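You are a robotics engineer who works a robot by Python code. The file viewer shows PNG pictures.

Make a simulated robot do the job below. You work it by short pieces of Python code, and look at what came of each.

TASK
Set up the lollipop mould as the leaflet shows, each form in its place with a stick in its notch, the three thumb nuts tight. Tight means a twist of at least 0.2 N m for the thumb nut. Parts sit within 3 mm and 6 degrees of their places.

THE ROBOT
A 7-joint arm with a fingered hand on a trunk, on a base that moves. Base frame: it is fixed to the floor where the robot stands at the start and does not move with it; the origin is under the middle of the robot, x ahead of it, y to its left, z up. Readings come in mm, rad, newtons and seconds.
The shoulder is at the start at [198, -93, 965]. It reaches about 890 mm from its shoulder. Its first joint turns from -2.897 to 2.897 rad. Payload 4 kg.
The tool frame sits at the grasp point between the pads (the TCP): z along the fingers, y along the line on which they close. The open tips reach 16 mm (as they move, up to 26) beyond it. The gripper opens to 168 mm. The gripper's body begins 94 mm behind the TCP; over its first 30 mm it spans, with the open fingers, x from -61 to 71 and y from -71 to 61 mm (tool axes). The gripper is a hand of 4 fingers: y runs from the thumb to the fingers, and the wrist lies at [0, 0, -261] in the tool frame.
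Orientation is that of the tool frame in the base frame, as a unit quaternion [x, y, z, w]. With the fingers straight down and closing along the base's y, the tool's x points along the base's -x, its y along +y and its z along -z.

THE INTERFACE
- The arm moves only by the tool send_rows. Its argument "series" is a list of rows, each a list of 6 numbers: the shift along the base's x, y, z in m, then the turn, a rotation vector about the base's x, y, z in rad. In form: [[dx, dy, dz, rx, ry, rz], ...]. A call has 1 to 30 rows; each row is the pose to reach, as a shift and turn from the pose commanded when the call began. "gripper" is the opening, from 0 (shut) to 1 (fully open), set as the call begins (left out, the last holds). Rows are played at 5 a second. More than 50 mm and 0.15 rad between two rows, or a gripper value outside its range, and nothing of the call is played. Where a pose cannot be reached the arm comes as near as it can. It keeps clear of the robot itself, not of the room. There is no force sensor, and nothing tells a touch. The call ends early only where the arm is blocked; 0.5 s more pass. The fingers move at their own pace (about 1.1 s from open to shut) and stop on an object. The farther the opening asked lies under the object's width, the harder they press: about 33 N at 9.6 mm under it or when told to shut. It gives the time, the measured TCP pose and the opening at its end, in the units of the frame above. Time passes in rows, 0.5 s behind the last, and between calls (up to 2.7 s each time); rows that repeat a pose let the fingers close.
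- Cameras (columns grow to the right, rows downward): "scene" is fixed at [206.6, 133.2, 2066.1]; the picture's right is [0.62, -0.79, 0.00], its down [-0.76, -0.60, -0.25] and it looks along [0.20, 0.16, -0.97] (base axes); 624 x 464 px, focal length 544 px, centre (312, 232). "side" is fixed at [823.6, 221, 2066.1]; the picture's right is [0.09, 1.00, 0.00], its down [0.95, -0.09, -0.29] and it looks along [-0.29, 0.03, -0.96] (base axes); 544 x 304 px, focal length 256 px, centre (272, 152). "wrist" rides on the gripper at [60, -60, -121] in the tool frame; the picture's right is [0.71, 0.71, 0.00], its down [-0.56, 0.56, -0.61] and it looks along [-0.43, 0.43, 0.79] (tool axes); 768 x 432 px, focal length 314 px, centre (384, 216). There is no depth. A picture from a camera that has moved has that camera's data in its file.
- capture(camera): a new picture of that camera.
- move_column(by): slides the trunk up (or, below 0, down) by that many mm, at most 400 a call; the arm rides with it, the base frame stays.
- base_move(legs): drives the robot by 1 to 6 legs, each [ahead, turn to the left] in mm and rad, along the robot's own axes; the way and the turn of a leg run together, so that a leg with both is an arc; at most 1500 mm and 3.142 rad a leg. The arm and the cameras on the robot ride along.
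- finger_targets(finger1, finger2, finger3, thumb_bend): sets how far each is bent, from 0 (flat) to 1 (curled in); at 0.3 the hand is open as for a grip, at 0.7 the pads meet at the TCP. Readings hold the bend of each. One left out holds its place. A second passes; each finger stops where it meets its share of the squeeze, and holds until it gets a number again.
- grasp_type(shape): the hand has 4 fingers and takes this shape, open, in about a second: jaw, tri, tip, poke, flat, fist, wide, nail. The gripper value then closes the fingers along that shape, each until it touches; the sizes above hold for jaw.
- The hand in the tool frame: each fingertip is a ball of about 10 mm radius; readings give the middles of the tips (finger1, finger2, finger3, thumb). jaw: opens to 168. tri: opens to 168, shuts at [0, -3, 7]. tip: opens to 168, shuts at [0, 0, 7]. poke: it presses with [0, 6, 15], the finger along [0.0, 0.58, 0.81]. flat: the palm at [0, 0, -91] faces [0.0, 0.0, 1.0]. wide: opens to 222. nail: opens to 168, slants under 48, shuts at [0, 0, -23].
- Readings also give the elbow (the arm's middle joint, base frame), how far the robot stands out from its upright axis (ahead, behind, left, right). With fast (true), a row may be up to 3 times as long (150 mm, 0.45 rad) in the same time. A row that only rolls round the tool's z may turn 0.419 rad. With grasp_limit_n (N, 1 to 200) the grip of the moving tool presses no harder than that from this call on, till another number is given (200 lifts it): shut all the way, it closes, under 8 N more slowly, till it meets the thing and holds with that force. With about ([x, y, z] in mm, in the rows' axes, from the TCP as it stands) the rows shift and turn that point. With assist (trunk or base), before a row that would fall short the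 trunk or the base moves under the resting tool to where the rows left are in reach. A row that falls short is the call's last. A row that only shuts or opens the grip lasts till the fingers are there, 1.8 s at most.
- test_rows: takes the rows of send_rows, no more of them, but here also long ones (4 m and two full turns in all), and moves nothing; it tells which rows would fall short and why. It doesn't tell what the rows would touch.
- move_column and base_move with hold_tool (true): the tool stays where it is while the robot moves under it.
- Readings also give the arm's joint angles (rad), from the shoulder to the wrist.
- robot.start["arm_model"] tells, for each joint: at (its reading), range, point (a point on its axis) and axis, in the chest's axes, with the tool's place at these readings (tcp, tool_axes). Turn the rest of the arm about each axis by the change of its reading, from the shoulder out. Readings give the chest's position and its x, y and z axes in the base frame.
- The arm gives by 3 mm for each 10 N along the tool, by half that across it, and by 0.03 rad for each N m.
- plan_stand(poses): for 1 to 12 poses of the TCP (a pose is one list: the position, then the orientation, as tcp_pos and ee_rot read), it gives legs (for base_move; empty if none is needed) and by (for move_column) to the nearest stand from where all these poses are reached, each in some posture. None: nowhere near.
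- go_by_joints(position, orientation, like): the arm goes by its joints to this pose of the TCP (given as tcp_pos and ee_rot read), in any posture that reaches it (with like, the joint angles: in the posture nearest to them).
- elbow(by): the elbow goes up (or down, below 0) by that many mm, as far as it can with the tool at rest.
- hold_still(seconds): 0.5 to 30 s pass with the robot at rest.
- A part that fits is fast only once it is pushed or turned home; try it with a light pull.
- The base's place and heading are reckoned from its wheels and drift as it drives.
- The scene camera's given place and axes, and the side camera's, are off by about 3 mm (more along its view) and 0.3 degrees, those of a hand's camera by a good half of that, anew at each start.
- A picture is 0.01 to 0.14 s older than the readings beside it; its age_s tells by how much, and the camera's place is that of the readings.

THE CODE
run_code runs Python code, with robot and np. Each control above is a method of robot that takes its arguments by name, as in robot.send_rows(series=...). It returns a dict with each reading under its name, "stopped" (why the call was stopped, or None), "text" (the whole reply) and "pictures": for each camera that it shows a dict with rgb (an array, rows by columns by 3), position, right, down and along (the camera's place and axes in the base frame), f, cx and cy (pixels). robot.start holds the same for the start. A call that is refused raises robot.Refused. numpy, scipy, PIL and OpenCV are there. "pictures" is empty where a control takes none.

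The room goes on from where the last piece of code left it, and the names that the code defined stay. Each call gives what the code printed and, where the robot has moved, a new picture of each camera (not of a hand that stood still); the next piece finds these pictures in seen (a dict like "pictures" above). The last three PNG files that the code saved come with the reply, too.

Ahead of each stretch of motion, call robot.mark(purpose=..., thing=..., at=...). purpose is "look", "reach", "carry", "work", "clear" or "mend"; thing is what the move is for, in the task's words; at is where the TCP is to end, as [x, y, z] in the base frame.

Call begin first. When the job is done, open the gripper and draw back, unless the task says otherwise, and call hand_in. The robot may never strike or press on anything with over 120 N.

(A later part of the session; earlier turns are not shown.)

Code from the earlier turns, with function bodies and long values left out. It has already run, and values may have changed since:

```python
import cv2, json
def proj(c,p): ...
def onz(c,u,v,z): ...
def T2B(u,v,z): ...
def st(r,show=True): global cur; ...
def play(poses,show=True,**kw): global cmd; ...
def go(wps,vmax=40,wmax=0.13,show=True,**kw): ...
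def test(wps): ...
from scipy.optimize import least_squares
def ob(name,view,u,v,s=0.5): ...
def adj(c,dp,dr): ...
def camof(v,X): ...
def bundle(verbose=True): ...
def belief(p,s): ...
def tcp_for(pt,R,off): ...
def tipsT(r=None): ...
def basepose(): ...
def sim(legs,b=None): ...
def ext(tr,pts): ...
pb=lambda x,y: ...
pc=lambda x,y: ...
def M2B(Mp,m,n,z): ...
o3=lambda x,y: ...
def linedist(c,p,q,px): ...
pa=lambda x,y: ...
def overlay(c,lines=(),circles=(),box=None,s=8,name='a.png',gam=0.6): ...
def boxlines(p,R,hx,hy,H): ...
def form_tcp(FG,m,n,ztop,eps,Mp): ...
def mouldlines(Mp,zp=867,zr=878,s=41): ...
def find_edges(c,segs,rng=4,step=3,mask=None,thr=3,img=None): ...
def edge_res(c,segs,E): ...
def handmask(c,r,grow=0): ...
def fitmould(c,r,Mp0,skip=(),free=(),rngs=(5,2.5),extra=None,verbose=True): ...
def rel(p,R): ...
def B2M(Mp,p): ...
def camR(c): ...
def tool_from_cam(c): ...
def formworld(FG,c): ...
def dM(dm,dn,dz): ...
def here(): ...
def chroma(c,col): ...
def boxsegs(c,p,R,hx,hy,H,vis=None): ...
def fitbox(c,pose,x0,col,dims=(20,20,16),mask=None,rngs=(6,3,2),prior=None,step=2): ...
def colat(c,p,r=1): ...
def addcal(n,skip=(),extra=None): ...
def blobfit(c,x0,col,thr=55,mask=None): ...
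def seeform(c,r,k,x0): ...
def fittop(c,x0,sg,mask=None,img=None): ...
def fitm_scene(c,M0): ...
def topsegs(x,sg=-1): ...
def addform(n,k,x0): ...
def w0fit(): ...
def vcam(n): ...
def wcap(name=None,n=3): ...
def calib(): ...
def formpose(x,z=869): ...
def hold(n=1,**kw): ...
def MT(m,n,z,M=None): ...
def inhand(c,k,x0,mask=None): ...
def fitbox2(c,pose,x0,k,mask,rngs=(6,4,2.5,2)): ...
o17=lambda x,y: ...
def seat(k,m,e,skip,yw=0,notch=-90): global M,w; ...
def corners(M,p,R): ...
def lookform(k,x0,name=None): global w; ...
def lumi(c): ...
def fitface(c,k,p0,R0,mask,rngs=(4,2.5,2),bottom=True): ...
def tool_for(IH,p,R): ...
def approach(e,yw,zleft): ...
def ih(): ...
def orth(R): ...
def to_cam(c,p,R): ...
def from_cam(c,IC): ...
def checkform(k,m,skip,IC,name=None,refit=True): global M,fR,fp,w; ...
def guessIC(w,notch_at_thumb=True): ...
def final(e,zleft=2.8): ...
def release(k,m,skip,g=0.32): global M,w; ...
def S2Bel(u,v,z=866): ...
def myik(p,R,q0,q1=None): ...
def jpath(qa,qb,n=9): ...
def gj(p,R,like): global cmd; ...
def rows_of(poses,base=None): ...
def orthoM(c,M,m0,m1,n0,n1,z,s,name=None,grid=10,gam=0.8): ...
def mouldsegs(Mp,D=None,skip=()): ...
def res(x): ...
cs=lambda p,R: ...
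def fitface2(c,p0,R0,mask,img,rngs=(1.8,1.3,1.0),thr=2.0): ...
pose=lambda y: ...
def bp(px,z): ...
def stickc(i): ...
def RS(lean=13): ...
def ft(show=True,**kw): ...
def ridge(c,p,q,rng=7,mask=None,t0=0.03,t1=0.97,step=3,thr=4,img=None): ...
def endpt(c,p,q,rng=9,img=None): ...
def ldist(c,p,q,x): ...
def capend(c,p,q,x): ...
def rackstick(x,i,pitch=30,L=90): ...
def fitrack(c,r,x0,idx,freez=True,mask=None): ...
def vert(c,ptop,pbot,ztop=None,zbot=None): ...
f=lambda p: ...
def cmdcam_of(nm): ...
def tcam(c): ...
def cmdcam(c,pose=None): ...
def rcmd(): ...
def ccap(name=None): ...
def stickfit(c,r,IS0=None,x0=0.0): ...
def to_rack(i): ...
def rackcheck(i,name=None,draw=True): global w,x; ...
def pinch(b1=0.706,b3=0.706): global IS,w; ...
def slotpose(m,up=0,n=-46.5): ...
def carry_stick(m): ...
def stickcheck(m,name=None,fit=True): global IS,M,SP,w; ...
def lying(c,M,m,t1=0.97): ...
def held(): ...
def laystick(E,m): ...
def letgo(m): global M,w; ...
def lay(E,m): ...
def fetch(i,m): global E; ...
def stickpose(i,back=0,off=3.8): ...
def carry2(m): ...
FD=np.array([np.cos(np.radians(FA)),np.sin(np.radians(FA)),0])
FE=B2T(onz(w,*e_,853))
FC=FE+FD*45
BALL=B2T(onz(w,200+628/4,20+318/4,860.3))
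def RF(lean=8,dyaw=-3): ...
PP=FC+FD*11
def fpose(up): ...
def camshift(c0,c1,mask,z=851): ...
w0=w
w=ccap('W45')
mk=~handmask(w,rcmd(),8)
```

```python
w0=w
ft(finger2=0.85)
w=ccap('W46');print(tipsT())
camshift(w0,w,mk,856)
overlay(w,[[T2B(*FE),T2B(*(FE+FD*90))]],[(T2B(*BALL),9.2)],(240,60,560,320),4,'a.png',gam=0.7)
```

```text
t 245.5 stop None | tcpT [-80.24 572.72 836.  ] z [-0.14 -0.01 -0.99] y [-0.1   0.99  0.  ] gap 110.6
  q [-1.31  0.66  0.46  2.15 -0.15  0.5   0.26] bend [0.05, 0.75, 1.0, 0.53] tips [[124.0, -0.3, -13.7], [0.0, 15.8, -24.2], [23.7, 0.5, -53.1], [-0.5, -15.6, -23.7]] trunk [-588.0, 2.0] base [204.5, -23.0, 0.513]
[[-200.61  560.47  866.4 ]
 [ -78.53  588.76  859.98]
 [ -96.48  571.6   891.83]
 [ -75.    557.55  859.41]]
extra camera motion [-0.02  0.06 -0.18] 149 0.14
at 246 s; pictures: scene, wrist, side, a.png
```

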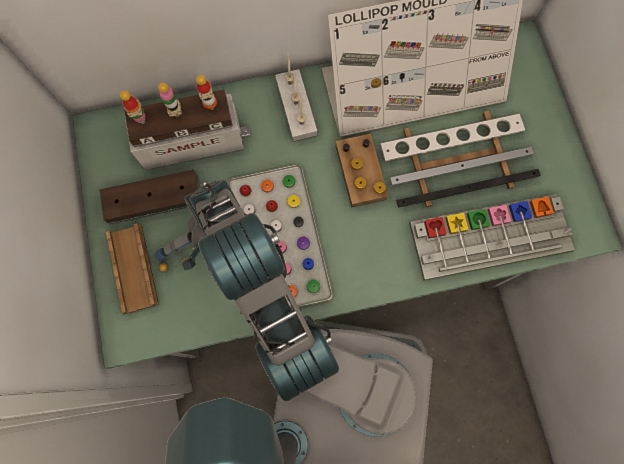

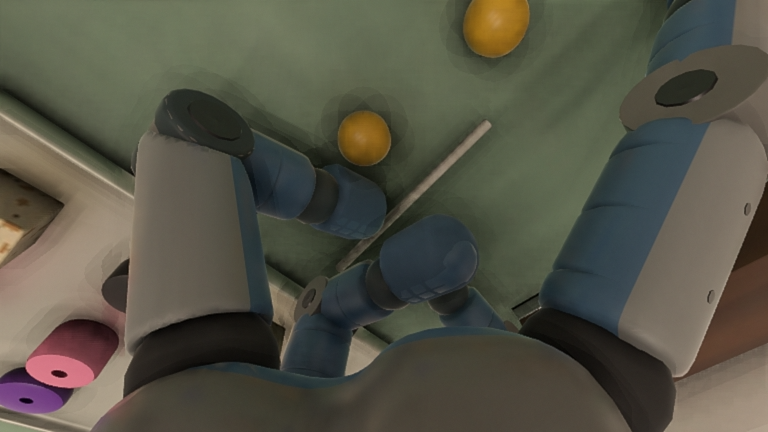

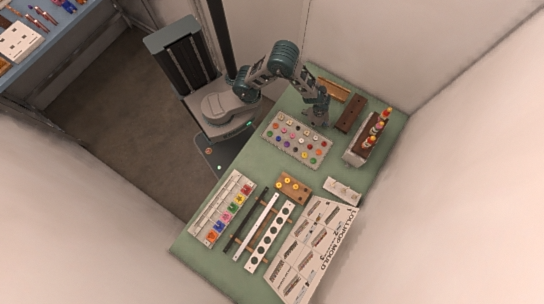

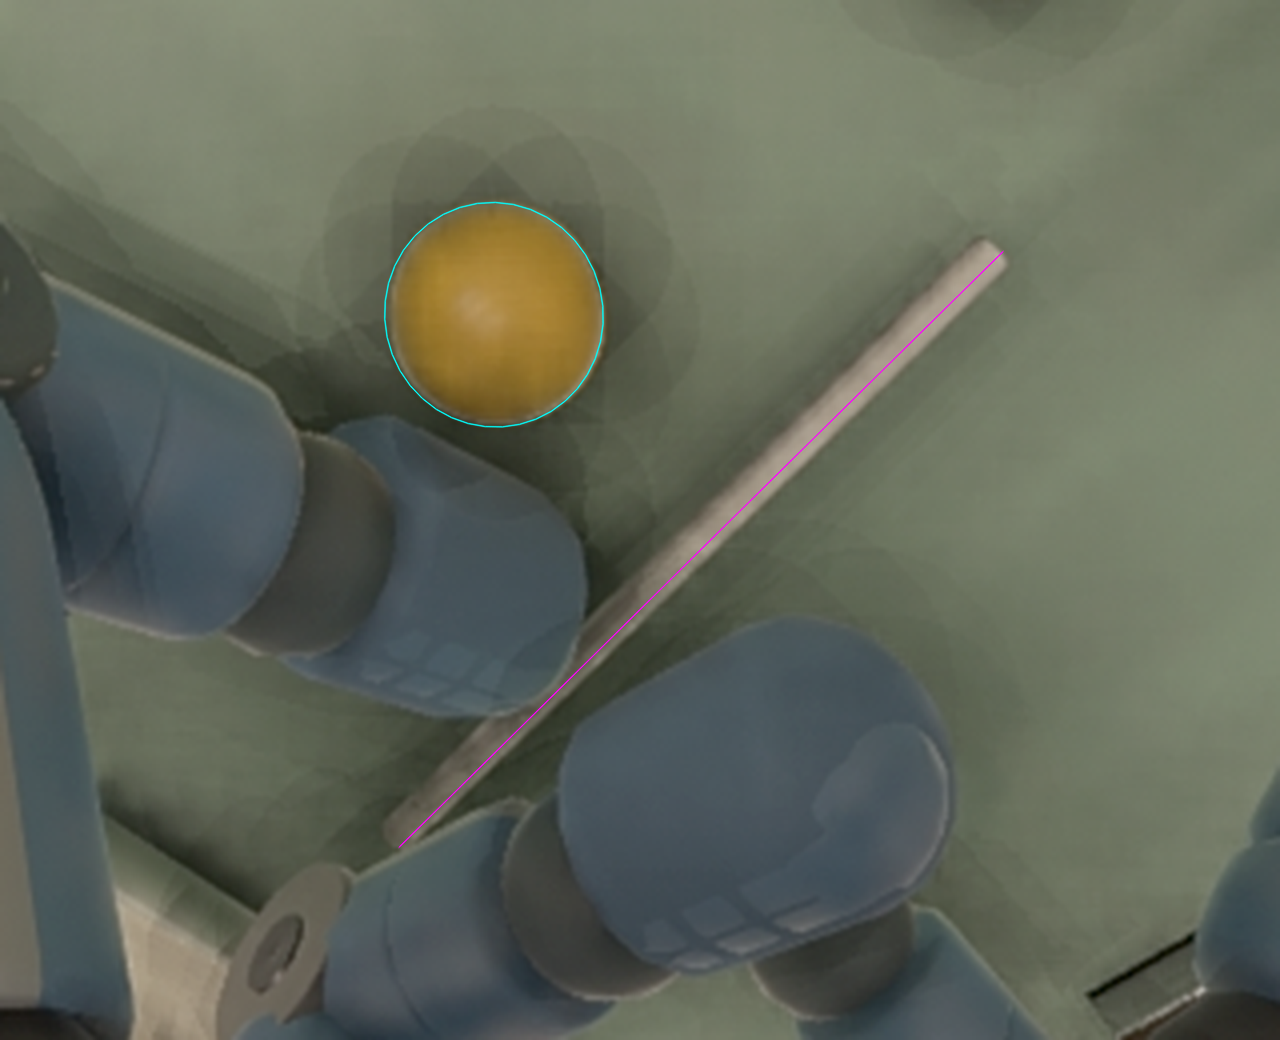

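```python
w0=w
play([(T2B(*fpose(u_)),RF()) for u_ in(-2.6,-1.9,-1.9)])
w=ccap('W47');print(tipsT())
camshift(w0,w,mk,856)
overlay(w,[[T2B(*FE),T2B(*(FE+FD*90))]],[(T2B(*BALL),9.2)],(240,60,560,320),4,'a.png',gam=0.7)
```

```text
t 246.3 stop None | tcpT [-77.69 571.06 837.5 ] z [-0.14 -0.01 -0.99] y [-0.1   0.99  0.  ] gap 110.6
  q [-1.31  0.66  0.46  2.16 -0.15  0.5   0.26] bend [0.05, 0.75, 1.0, 0.53] tips [[124.0, -0.3, -13.7], [0.0, 15.8, -24.2], [23.7, 0.5, -53.1], [-0.5, -15.6, -23.7]] trunk [-588.0, 2.0] base [204.5, -23.0, 0.513]
[[-198.06  558.82  867.9 ]
 [ -75.98  587.1   861.48]
 [ -93.93  569.94  893.33]
 [ -72.46  555.9   860.91]]
extra camera motion [ 0.73 -0.87 -1.22] 193 0.49
at 246 s; pictures: scene, wrist, side, a.png
```

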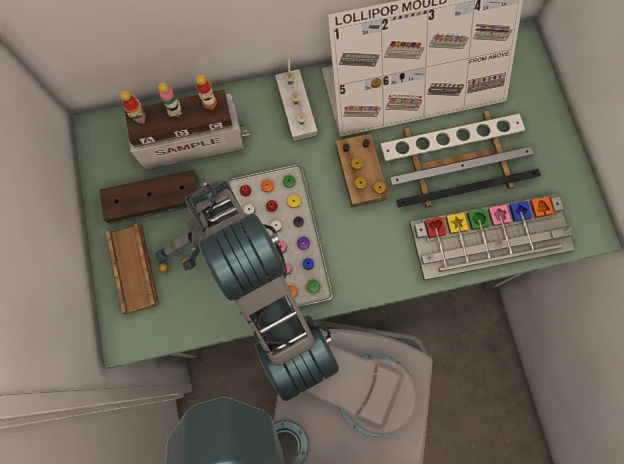

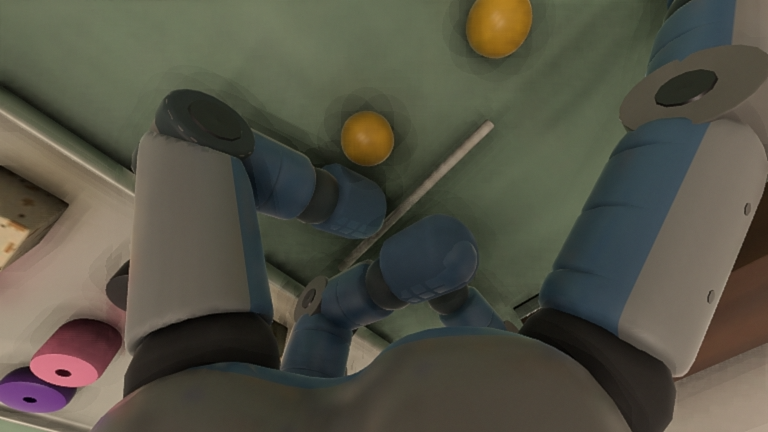

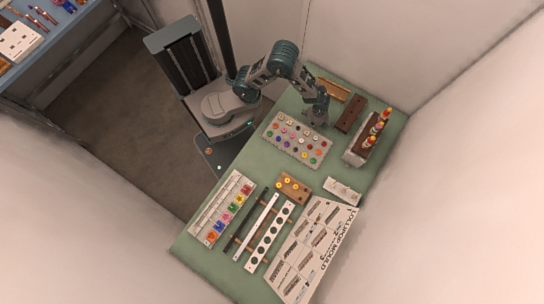

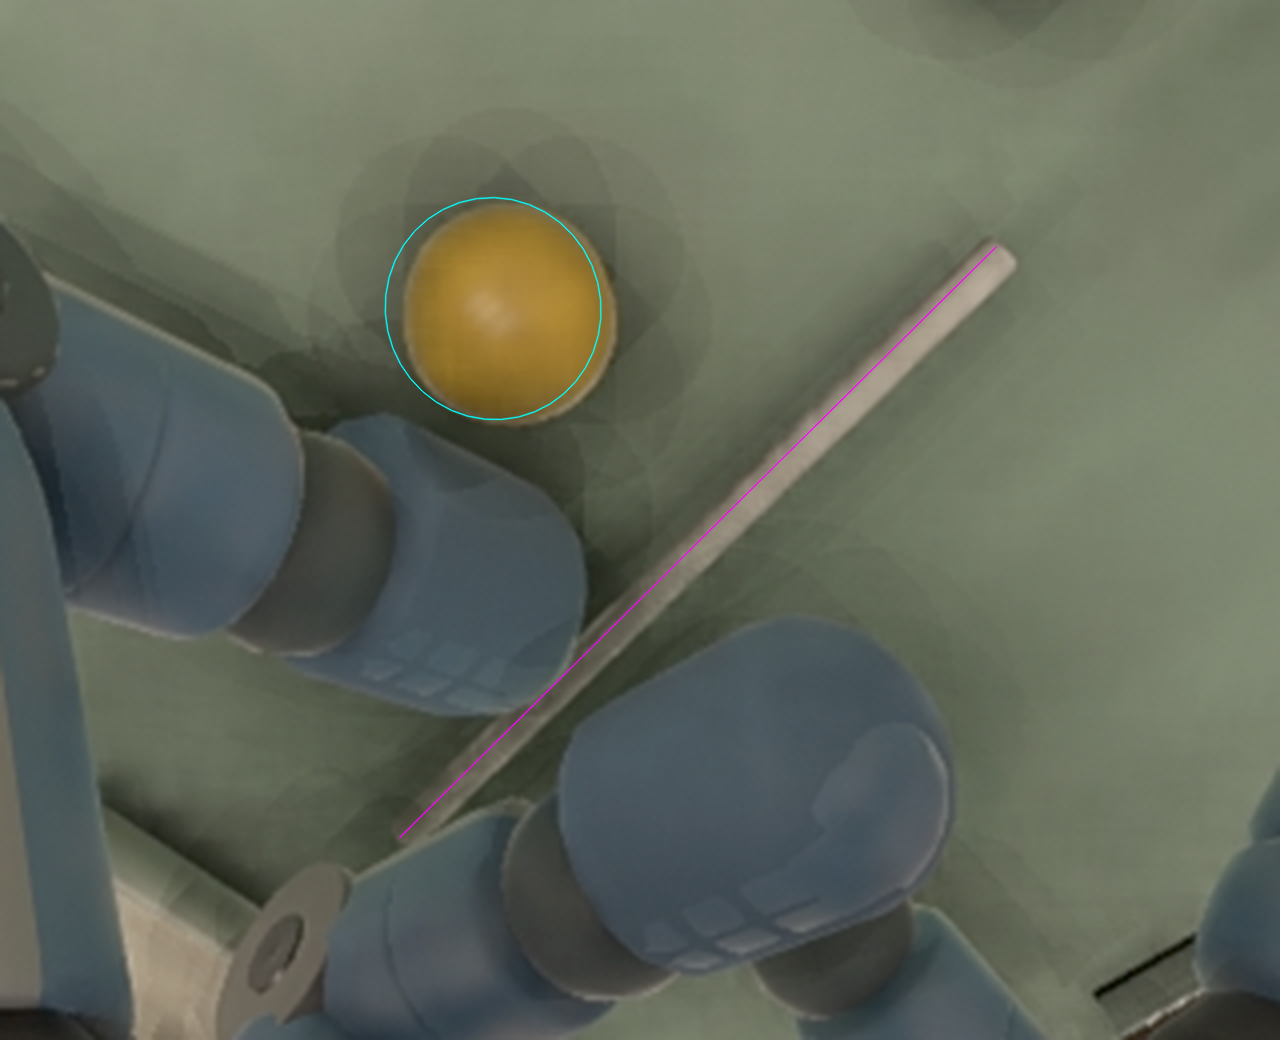

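```python
w0=w
play([(T2B(*fpose(-1.5)),RF())],grasp_limit_n=12)
ft(finger2=0.85)
w=ccap('W48');print(tipsT())
camshift(w0,w,mk,856)
overlay(w,[[T2B(*FE),T2B(*(FE+FD*90))]],[(T2B(*BALL),9.2)],(240,60,560,320),4,'a.png',gam=0.7)
```

```text
t 246.6 stop None | tcpT [-77.7  570.92 837.7 ] z [-0.14 -0.01 -0.99] y [-0.1   0.99  0.  ] gap 110.6
  q [-1.31  0.66  0.46  2.16 -0.15  0.5   0.26] bend [0.05, 0.76, 1.0, 0.53] tips [[124.0, -0.3, -13.7], [0.5, 14.4, -23.6], [23.7, 0.5, -53.1], [-0.5, -15.6, -23.7]] trunk [-588.0, 2.0] base [204.5, -23.0, 0.513]
t 247.5 stop None | tcpT [-77.82 571.21 837.9 ] z [-0.14 -0.01 -0.99] y [-0.1   0.99  0.  ] gap 110.6
  q [-1.31  0.66  0.45  2.15 -0.15  0.5   0.26] bend [0.05, 0.77, 1.0, 0.53] tips [[124.0, -0.3, -13.7], [0.0, 10.8, -23.5], [23.7, 0.5, -53.1], [-0.1, -16.6, -22.8]] trunk [-588.0, 2.0] base [204.5, -23.0, 0.513]
[[-198.19  558.97  868.3 ]
 [ -75.71  582.27  861.18]
 [ -94.06  570.1   893.73]
 [ -73.    555.01  860.47]]
extra camera motion [-0.07  0.13 -0.02] 144 0.23
at 248 s; pictures: scene, wrist, side, a.png
```

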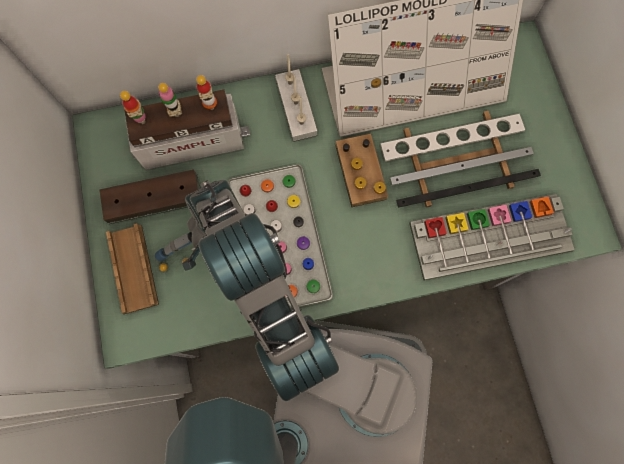

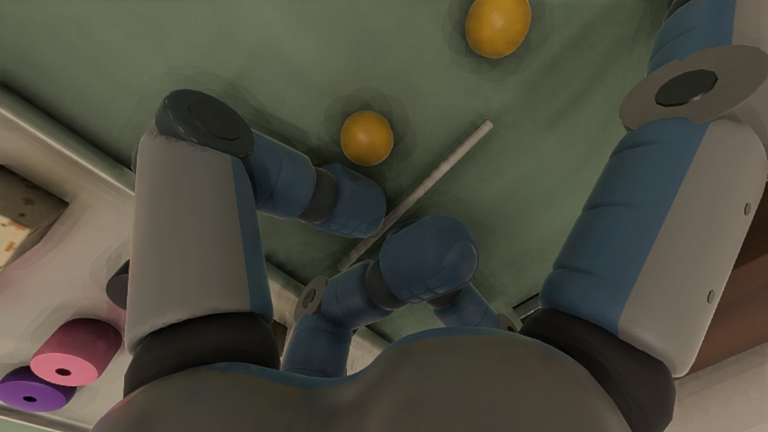

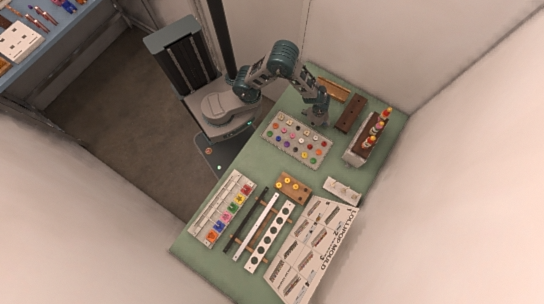

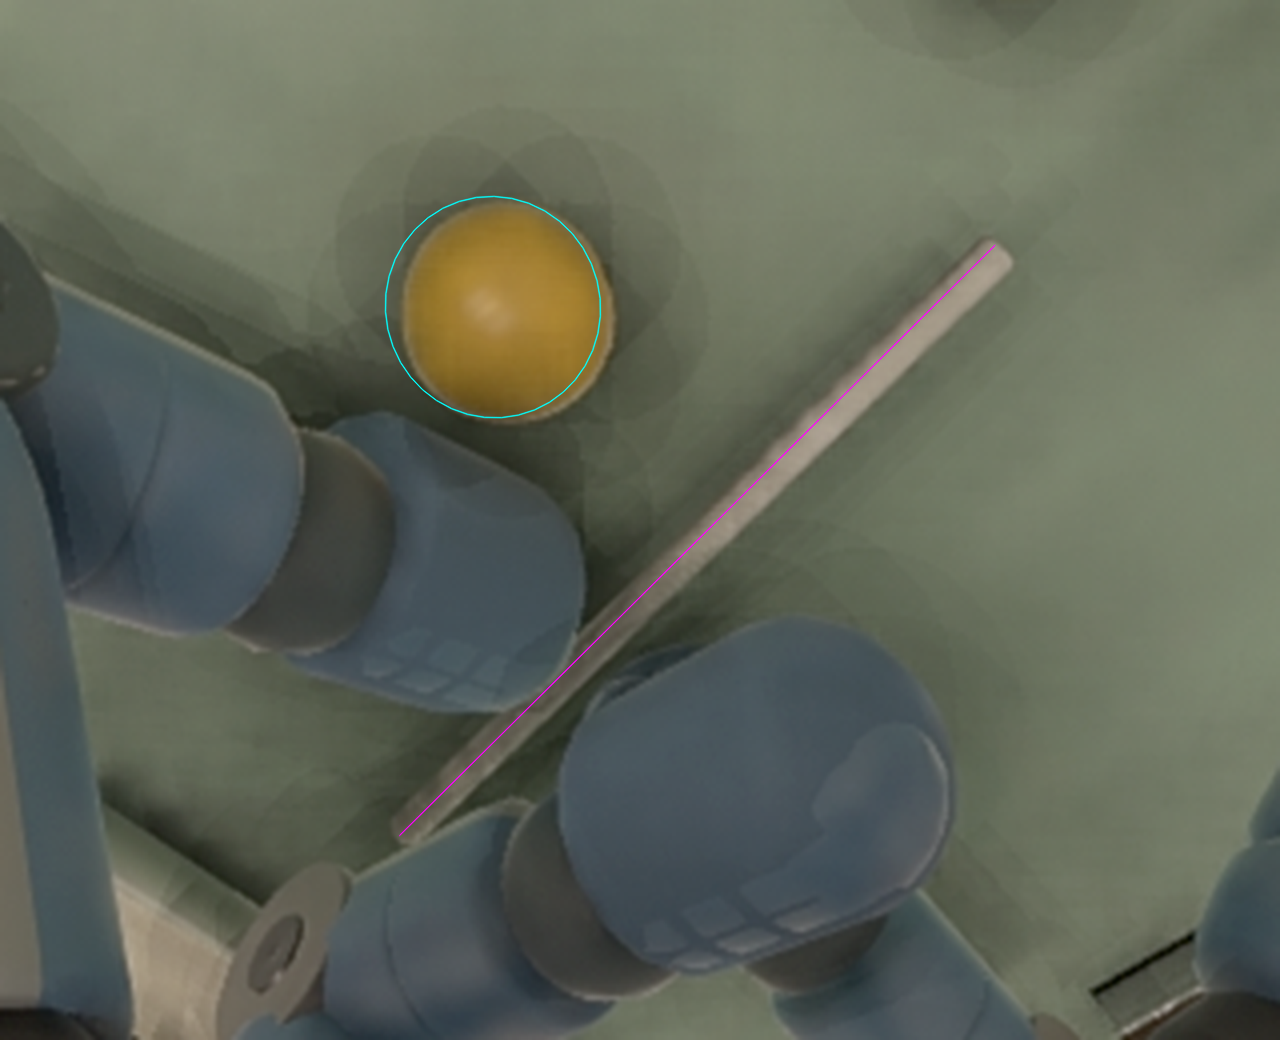

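```python
w0=w
r=robot.hold_still(seconds=1.8);st(r)
w=ccap('W49')
camshift(w0,w,mk,856)
overlay(w,[[T2B(*FE),T2B(*(FE+FD*90))]],[(T2B(*BALL),9.2)],(240,60,560,320),4,'a.png',gam=0.7)
```

```text
t 249.3 stop None | tcpT [-77.75 571.14 837.9 ] z [-0.14 -0.01 -0.99] y [-0.1   0.99  0.  ] gap 110.6
  q [-1.31  0.66  0.45  2.15 -0.15  0.5   0.26] bend [0.05, 0.77, 1.0, 0.53] tips [[124.0, -0.3, -13.7], [0.0, 10.8, -23.5], [23.7, 0.5, -53.1], [-0.1, -16.6, -22.8]] trunk [-588.0, 2.0] base [204.5, -23.0, 0.513]
extra camera motion [ 0.01 -0.02 -0.01] 131 0.1
at 249 s; pictures: scene, wrist, side, a.png
```

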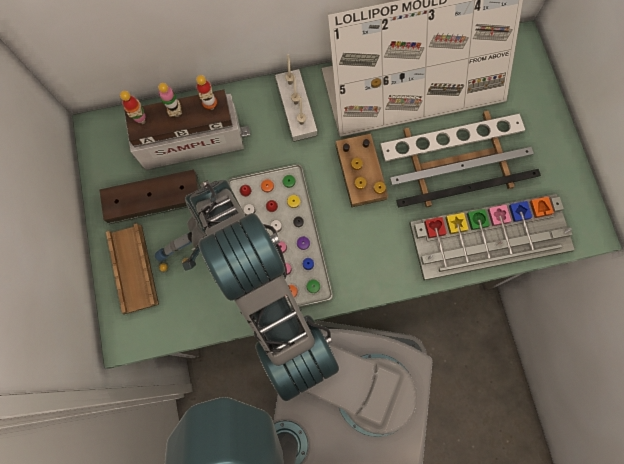

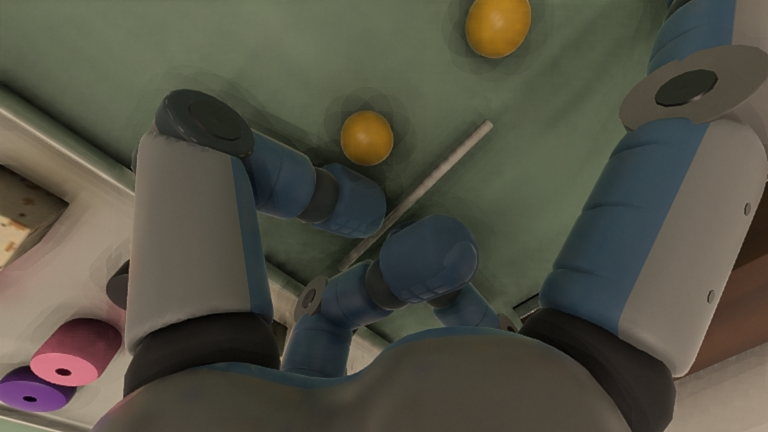

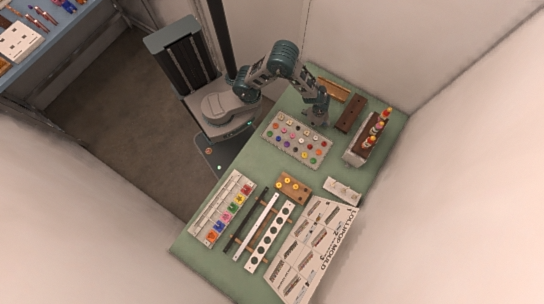

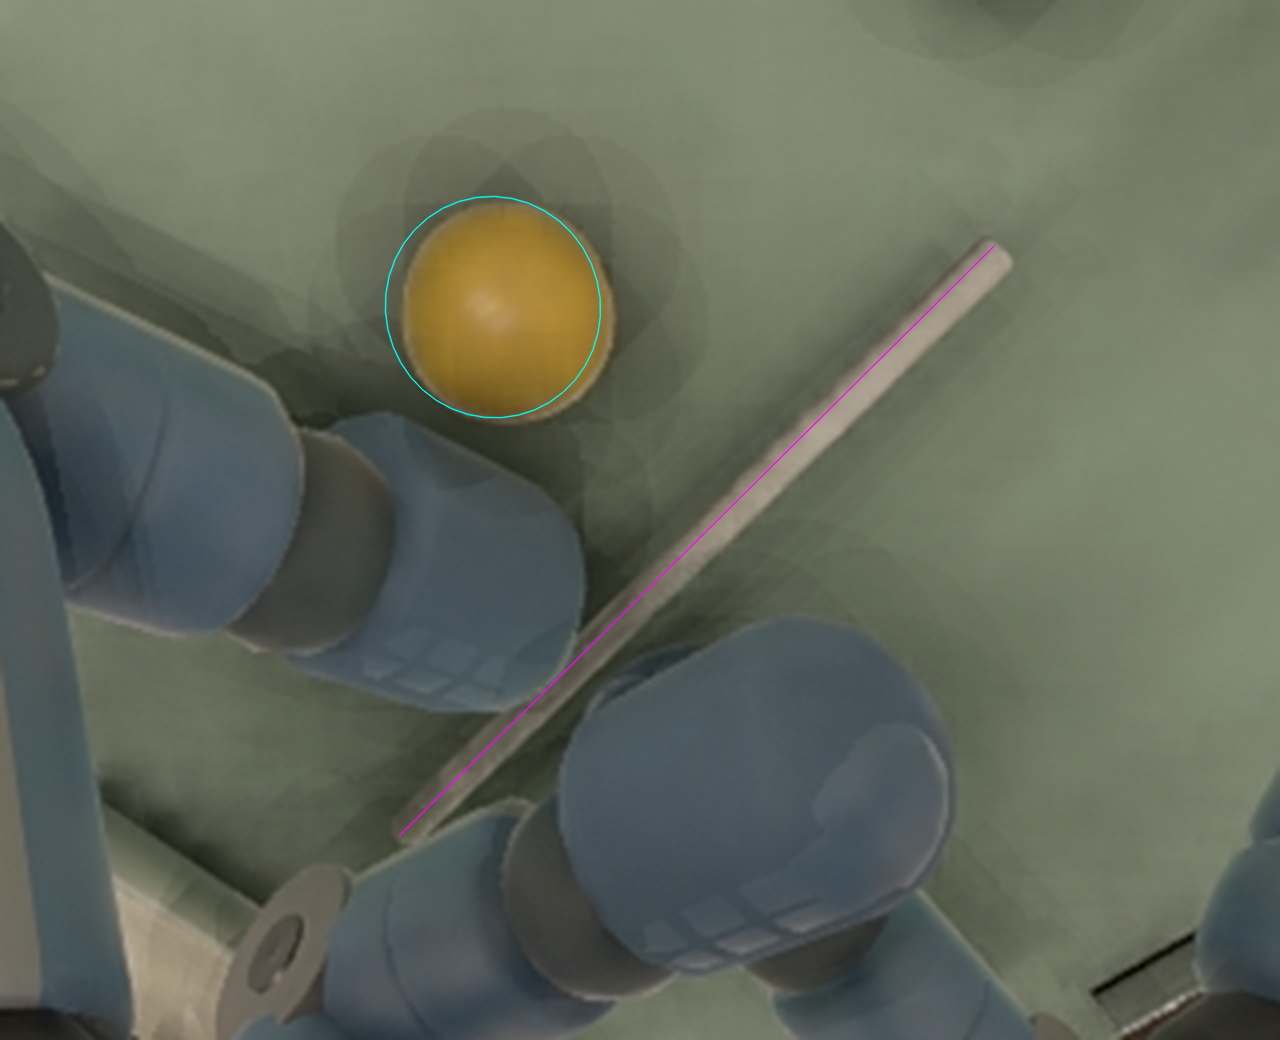

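```python
w0=w
ft(finger2=0.9)
w=ccap('W50')
camshift(w0,w,mk,856)
overlay(w,[[T2B(*FE),T2B(*(FE+FD*90))]],[(T2B(*BALL),9.2)],(240,60,560,320),4,'a.png',gam=0.7)
```

```text
t 250.2 stop None | tcpT [-77.75 571.14 837.9 ] z [-0.14 -0.01 -0.99] y [-0.1   0.99  0.  ] gap 110.6
  q [-1.31  0.66  0.46  2.15 -0.15  0.5   0.26] bend [0.05, 0.79, 1.0, 0.53] tips [[124.0, -0.3, -13.7], [0.4, 6.9, -22.9], [23.7, 0.5, -53.1], [-0.1, -16.6, -22.8]] trunk [-588.0, 2.0] base [204.5, -23.0, 0.513]
extra camera motion [-0.01  0.01 -0.01] 129 0.1
at 250 s; pictures: scene, wrist, side, a.png
```

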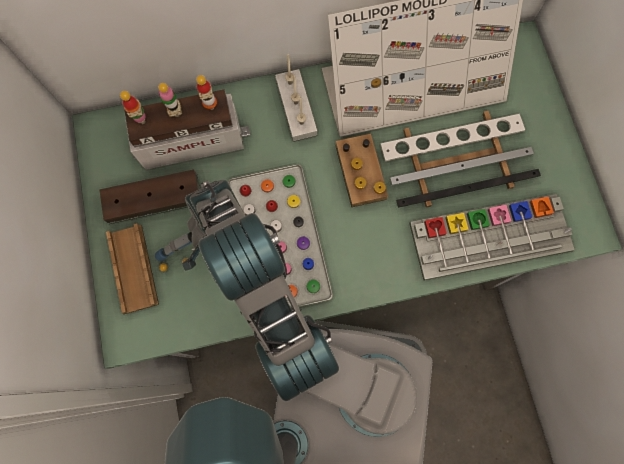

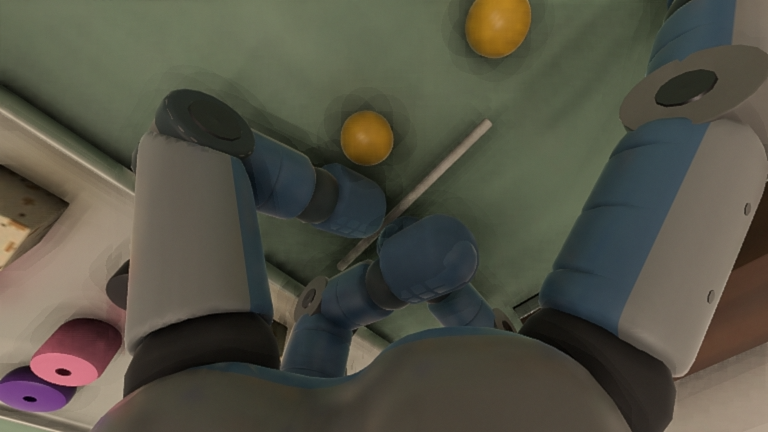

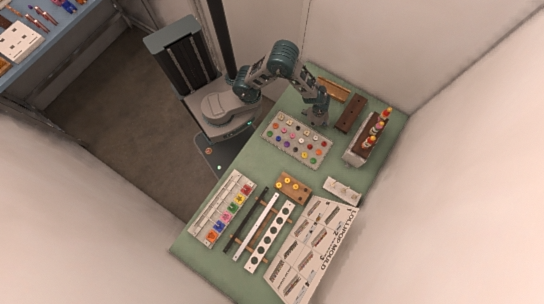

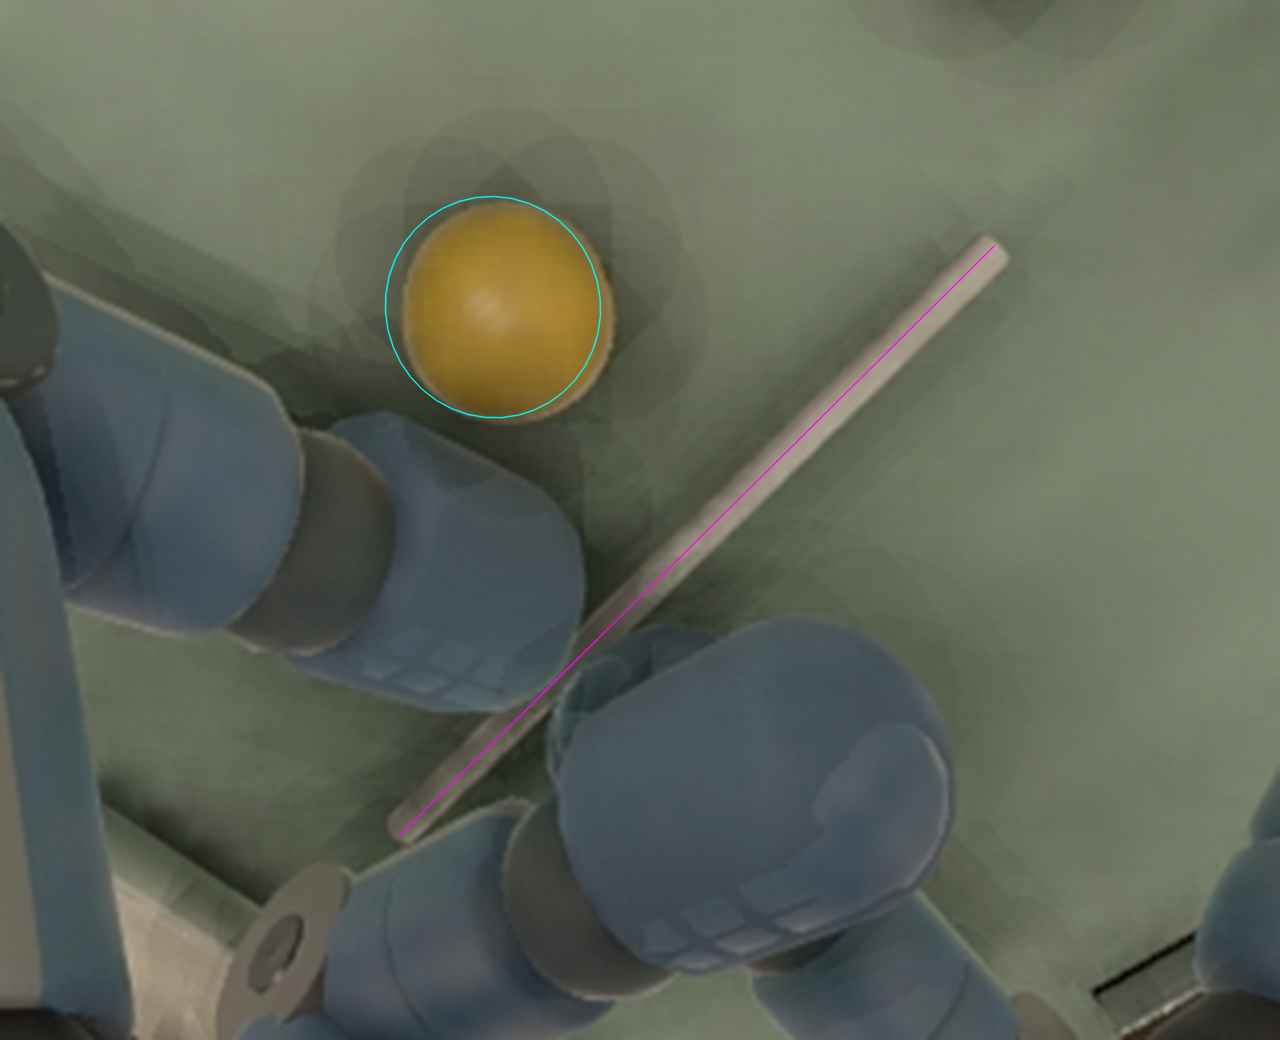

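```python
w0=w
ft(finger2=0.9)
w=cmdcam(wcap('W51',1))
overlay(w,[[T2B(*FE),T2B(*(FE+FD*90))]],[(T2B(*BALL),9.2)],(240,60,560,320),4,'a.png',gam=0.6)
```

```text
t 251.2 stop None | tcpT [-77.83 571.07 837.7 ] z [-0.14 -0.01 -0.99] y [-0.1   0.99  0.  ] gap 110.6
  q [-1.31  0.66  0.46  2.15 -0.15  0.5   0.26] bend [0.05, 0.8, 1.0, 0.53] tips [[124.0, -0.3, -13.7], [-0.1, 3.5, -23.4], [23.7, 0.5, -53.1], [0.3, -15.9, -23.6]] trunk [-588.0, 2.0] base [204.5, -23.0, 0.513]
at 251 s; pictures: scene, wrist, side, a.png
```

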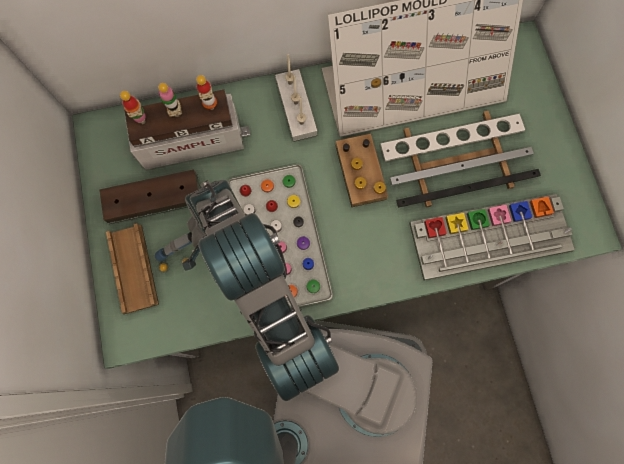

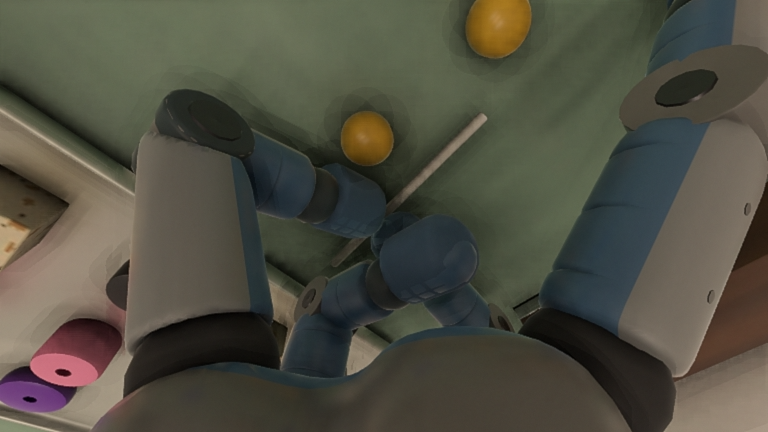

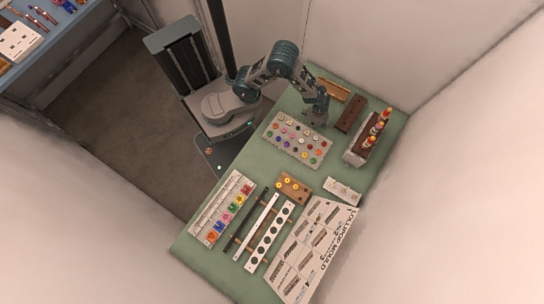

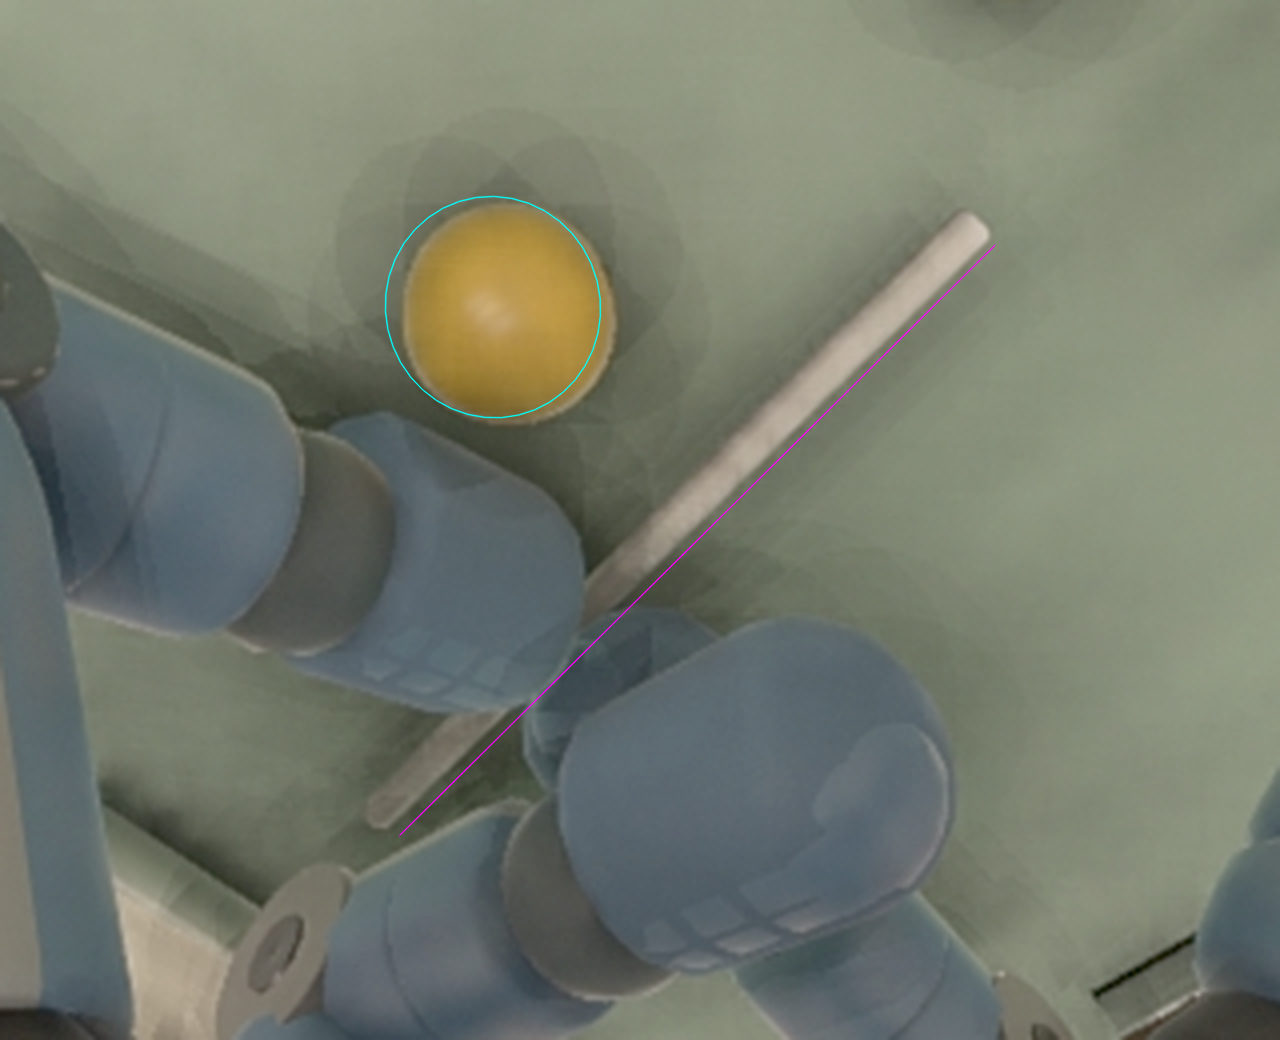

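```python
w0=w
ft(finger2=0.9)
w=cmdcam(wcap('W52',1))
overlay(w,[[T2B(*FE),T2B(*(FE+FD*90))]],[(T2B(*BALL),9.2)],(240,60,560,320),4,'a.png',gam=0.6)
```

```text
t 252.6 stop None | tcpT [-79.16 572.05 838.9 ] z [-0.14 -0.01 -0.99] y [-0.1   0.99  0.  ] gap 110.7
  q [-1.31  0.66  0.45  2.15 -0.15  0.5   0.26] bend [0.05, 0.82, 1.0, 0.52] tips [[124.0, -0.3, -13.7], [-0.6, -3.0, -22.5], [23.7, 0.5, -53.1], [-0.3, -17.0, -22.3]] trunk [-588.0, 2.0] base [204.5, -23.0, 0.513]
at 253 s; pictures: scene, wrist, side, a.png
```

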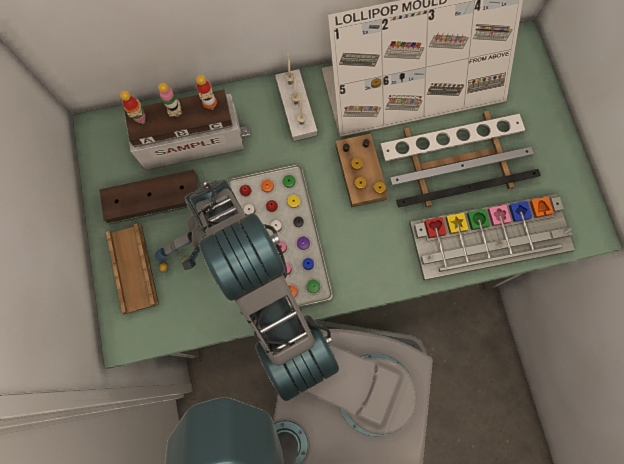

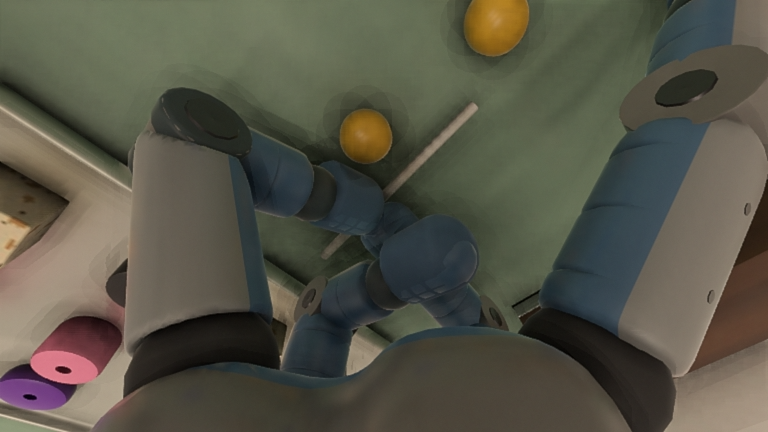

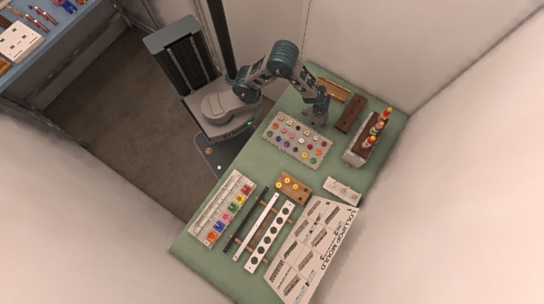

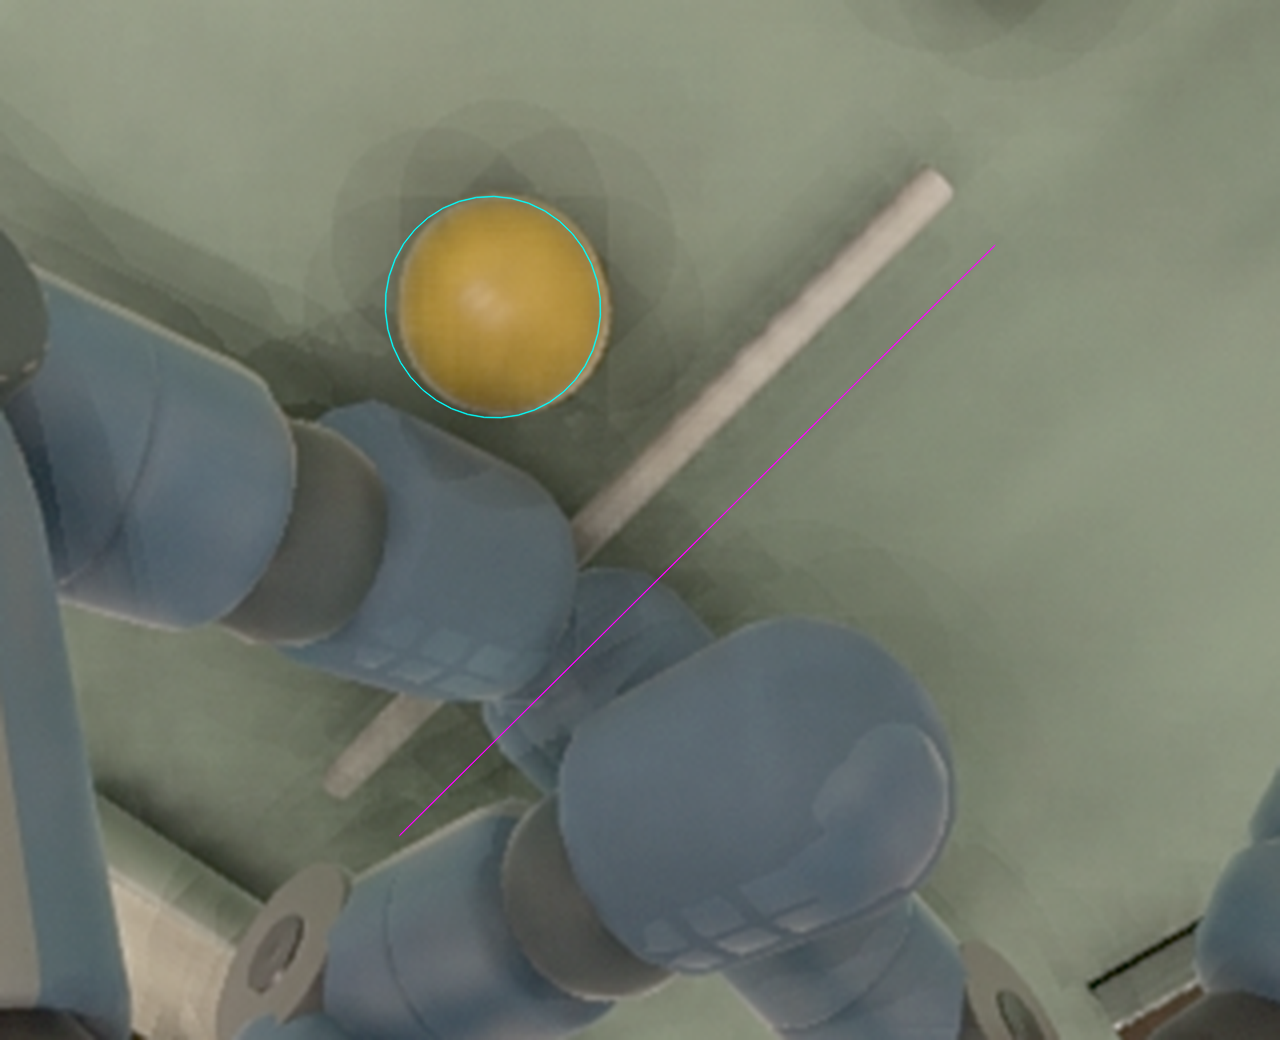

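```python
play([(T2B(*fpose(u_)),RF()) for u_ in(2,8,13)])
w=cmdcam(wcap('W53',1))
overlay(w,[[T2B(*FE),T2B(*(FE+FD*90))]],[(T2B(*BALL),9.2)],(240,60,560,320),4,'a.png',gam=0.6)
```

```text
t 253.6 stop None | tcpT [-79.39 570.3  851.6 ] z [-0.14 -0.01 -0.99] y [-0.1   0.99  0.  ] gap 110.7
  q [-1.31  0.66  0.41  2.16 -0.16  0.55  0.27] bend [0.05, 0.82, 1.0, 0.52] tips [[124.0, -0.3, -13.7], [0.2, -3.8, -21.2], [23.7, 0.5, -53.1], [-0.4, -17.7, -22.2]] trunk [-588.0, 2.0] base [204.5, -23.0, 0.513]
at 254 s; pictures: scene, wrist, side, a.png
```

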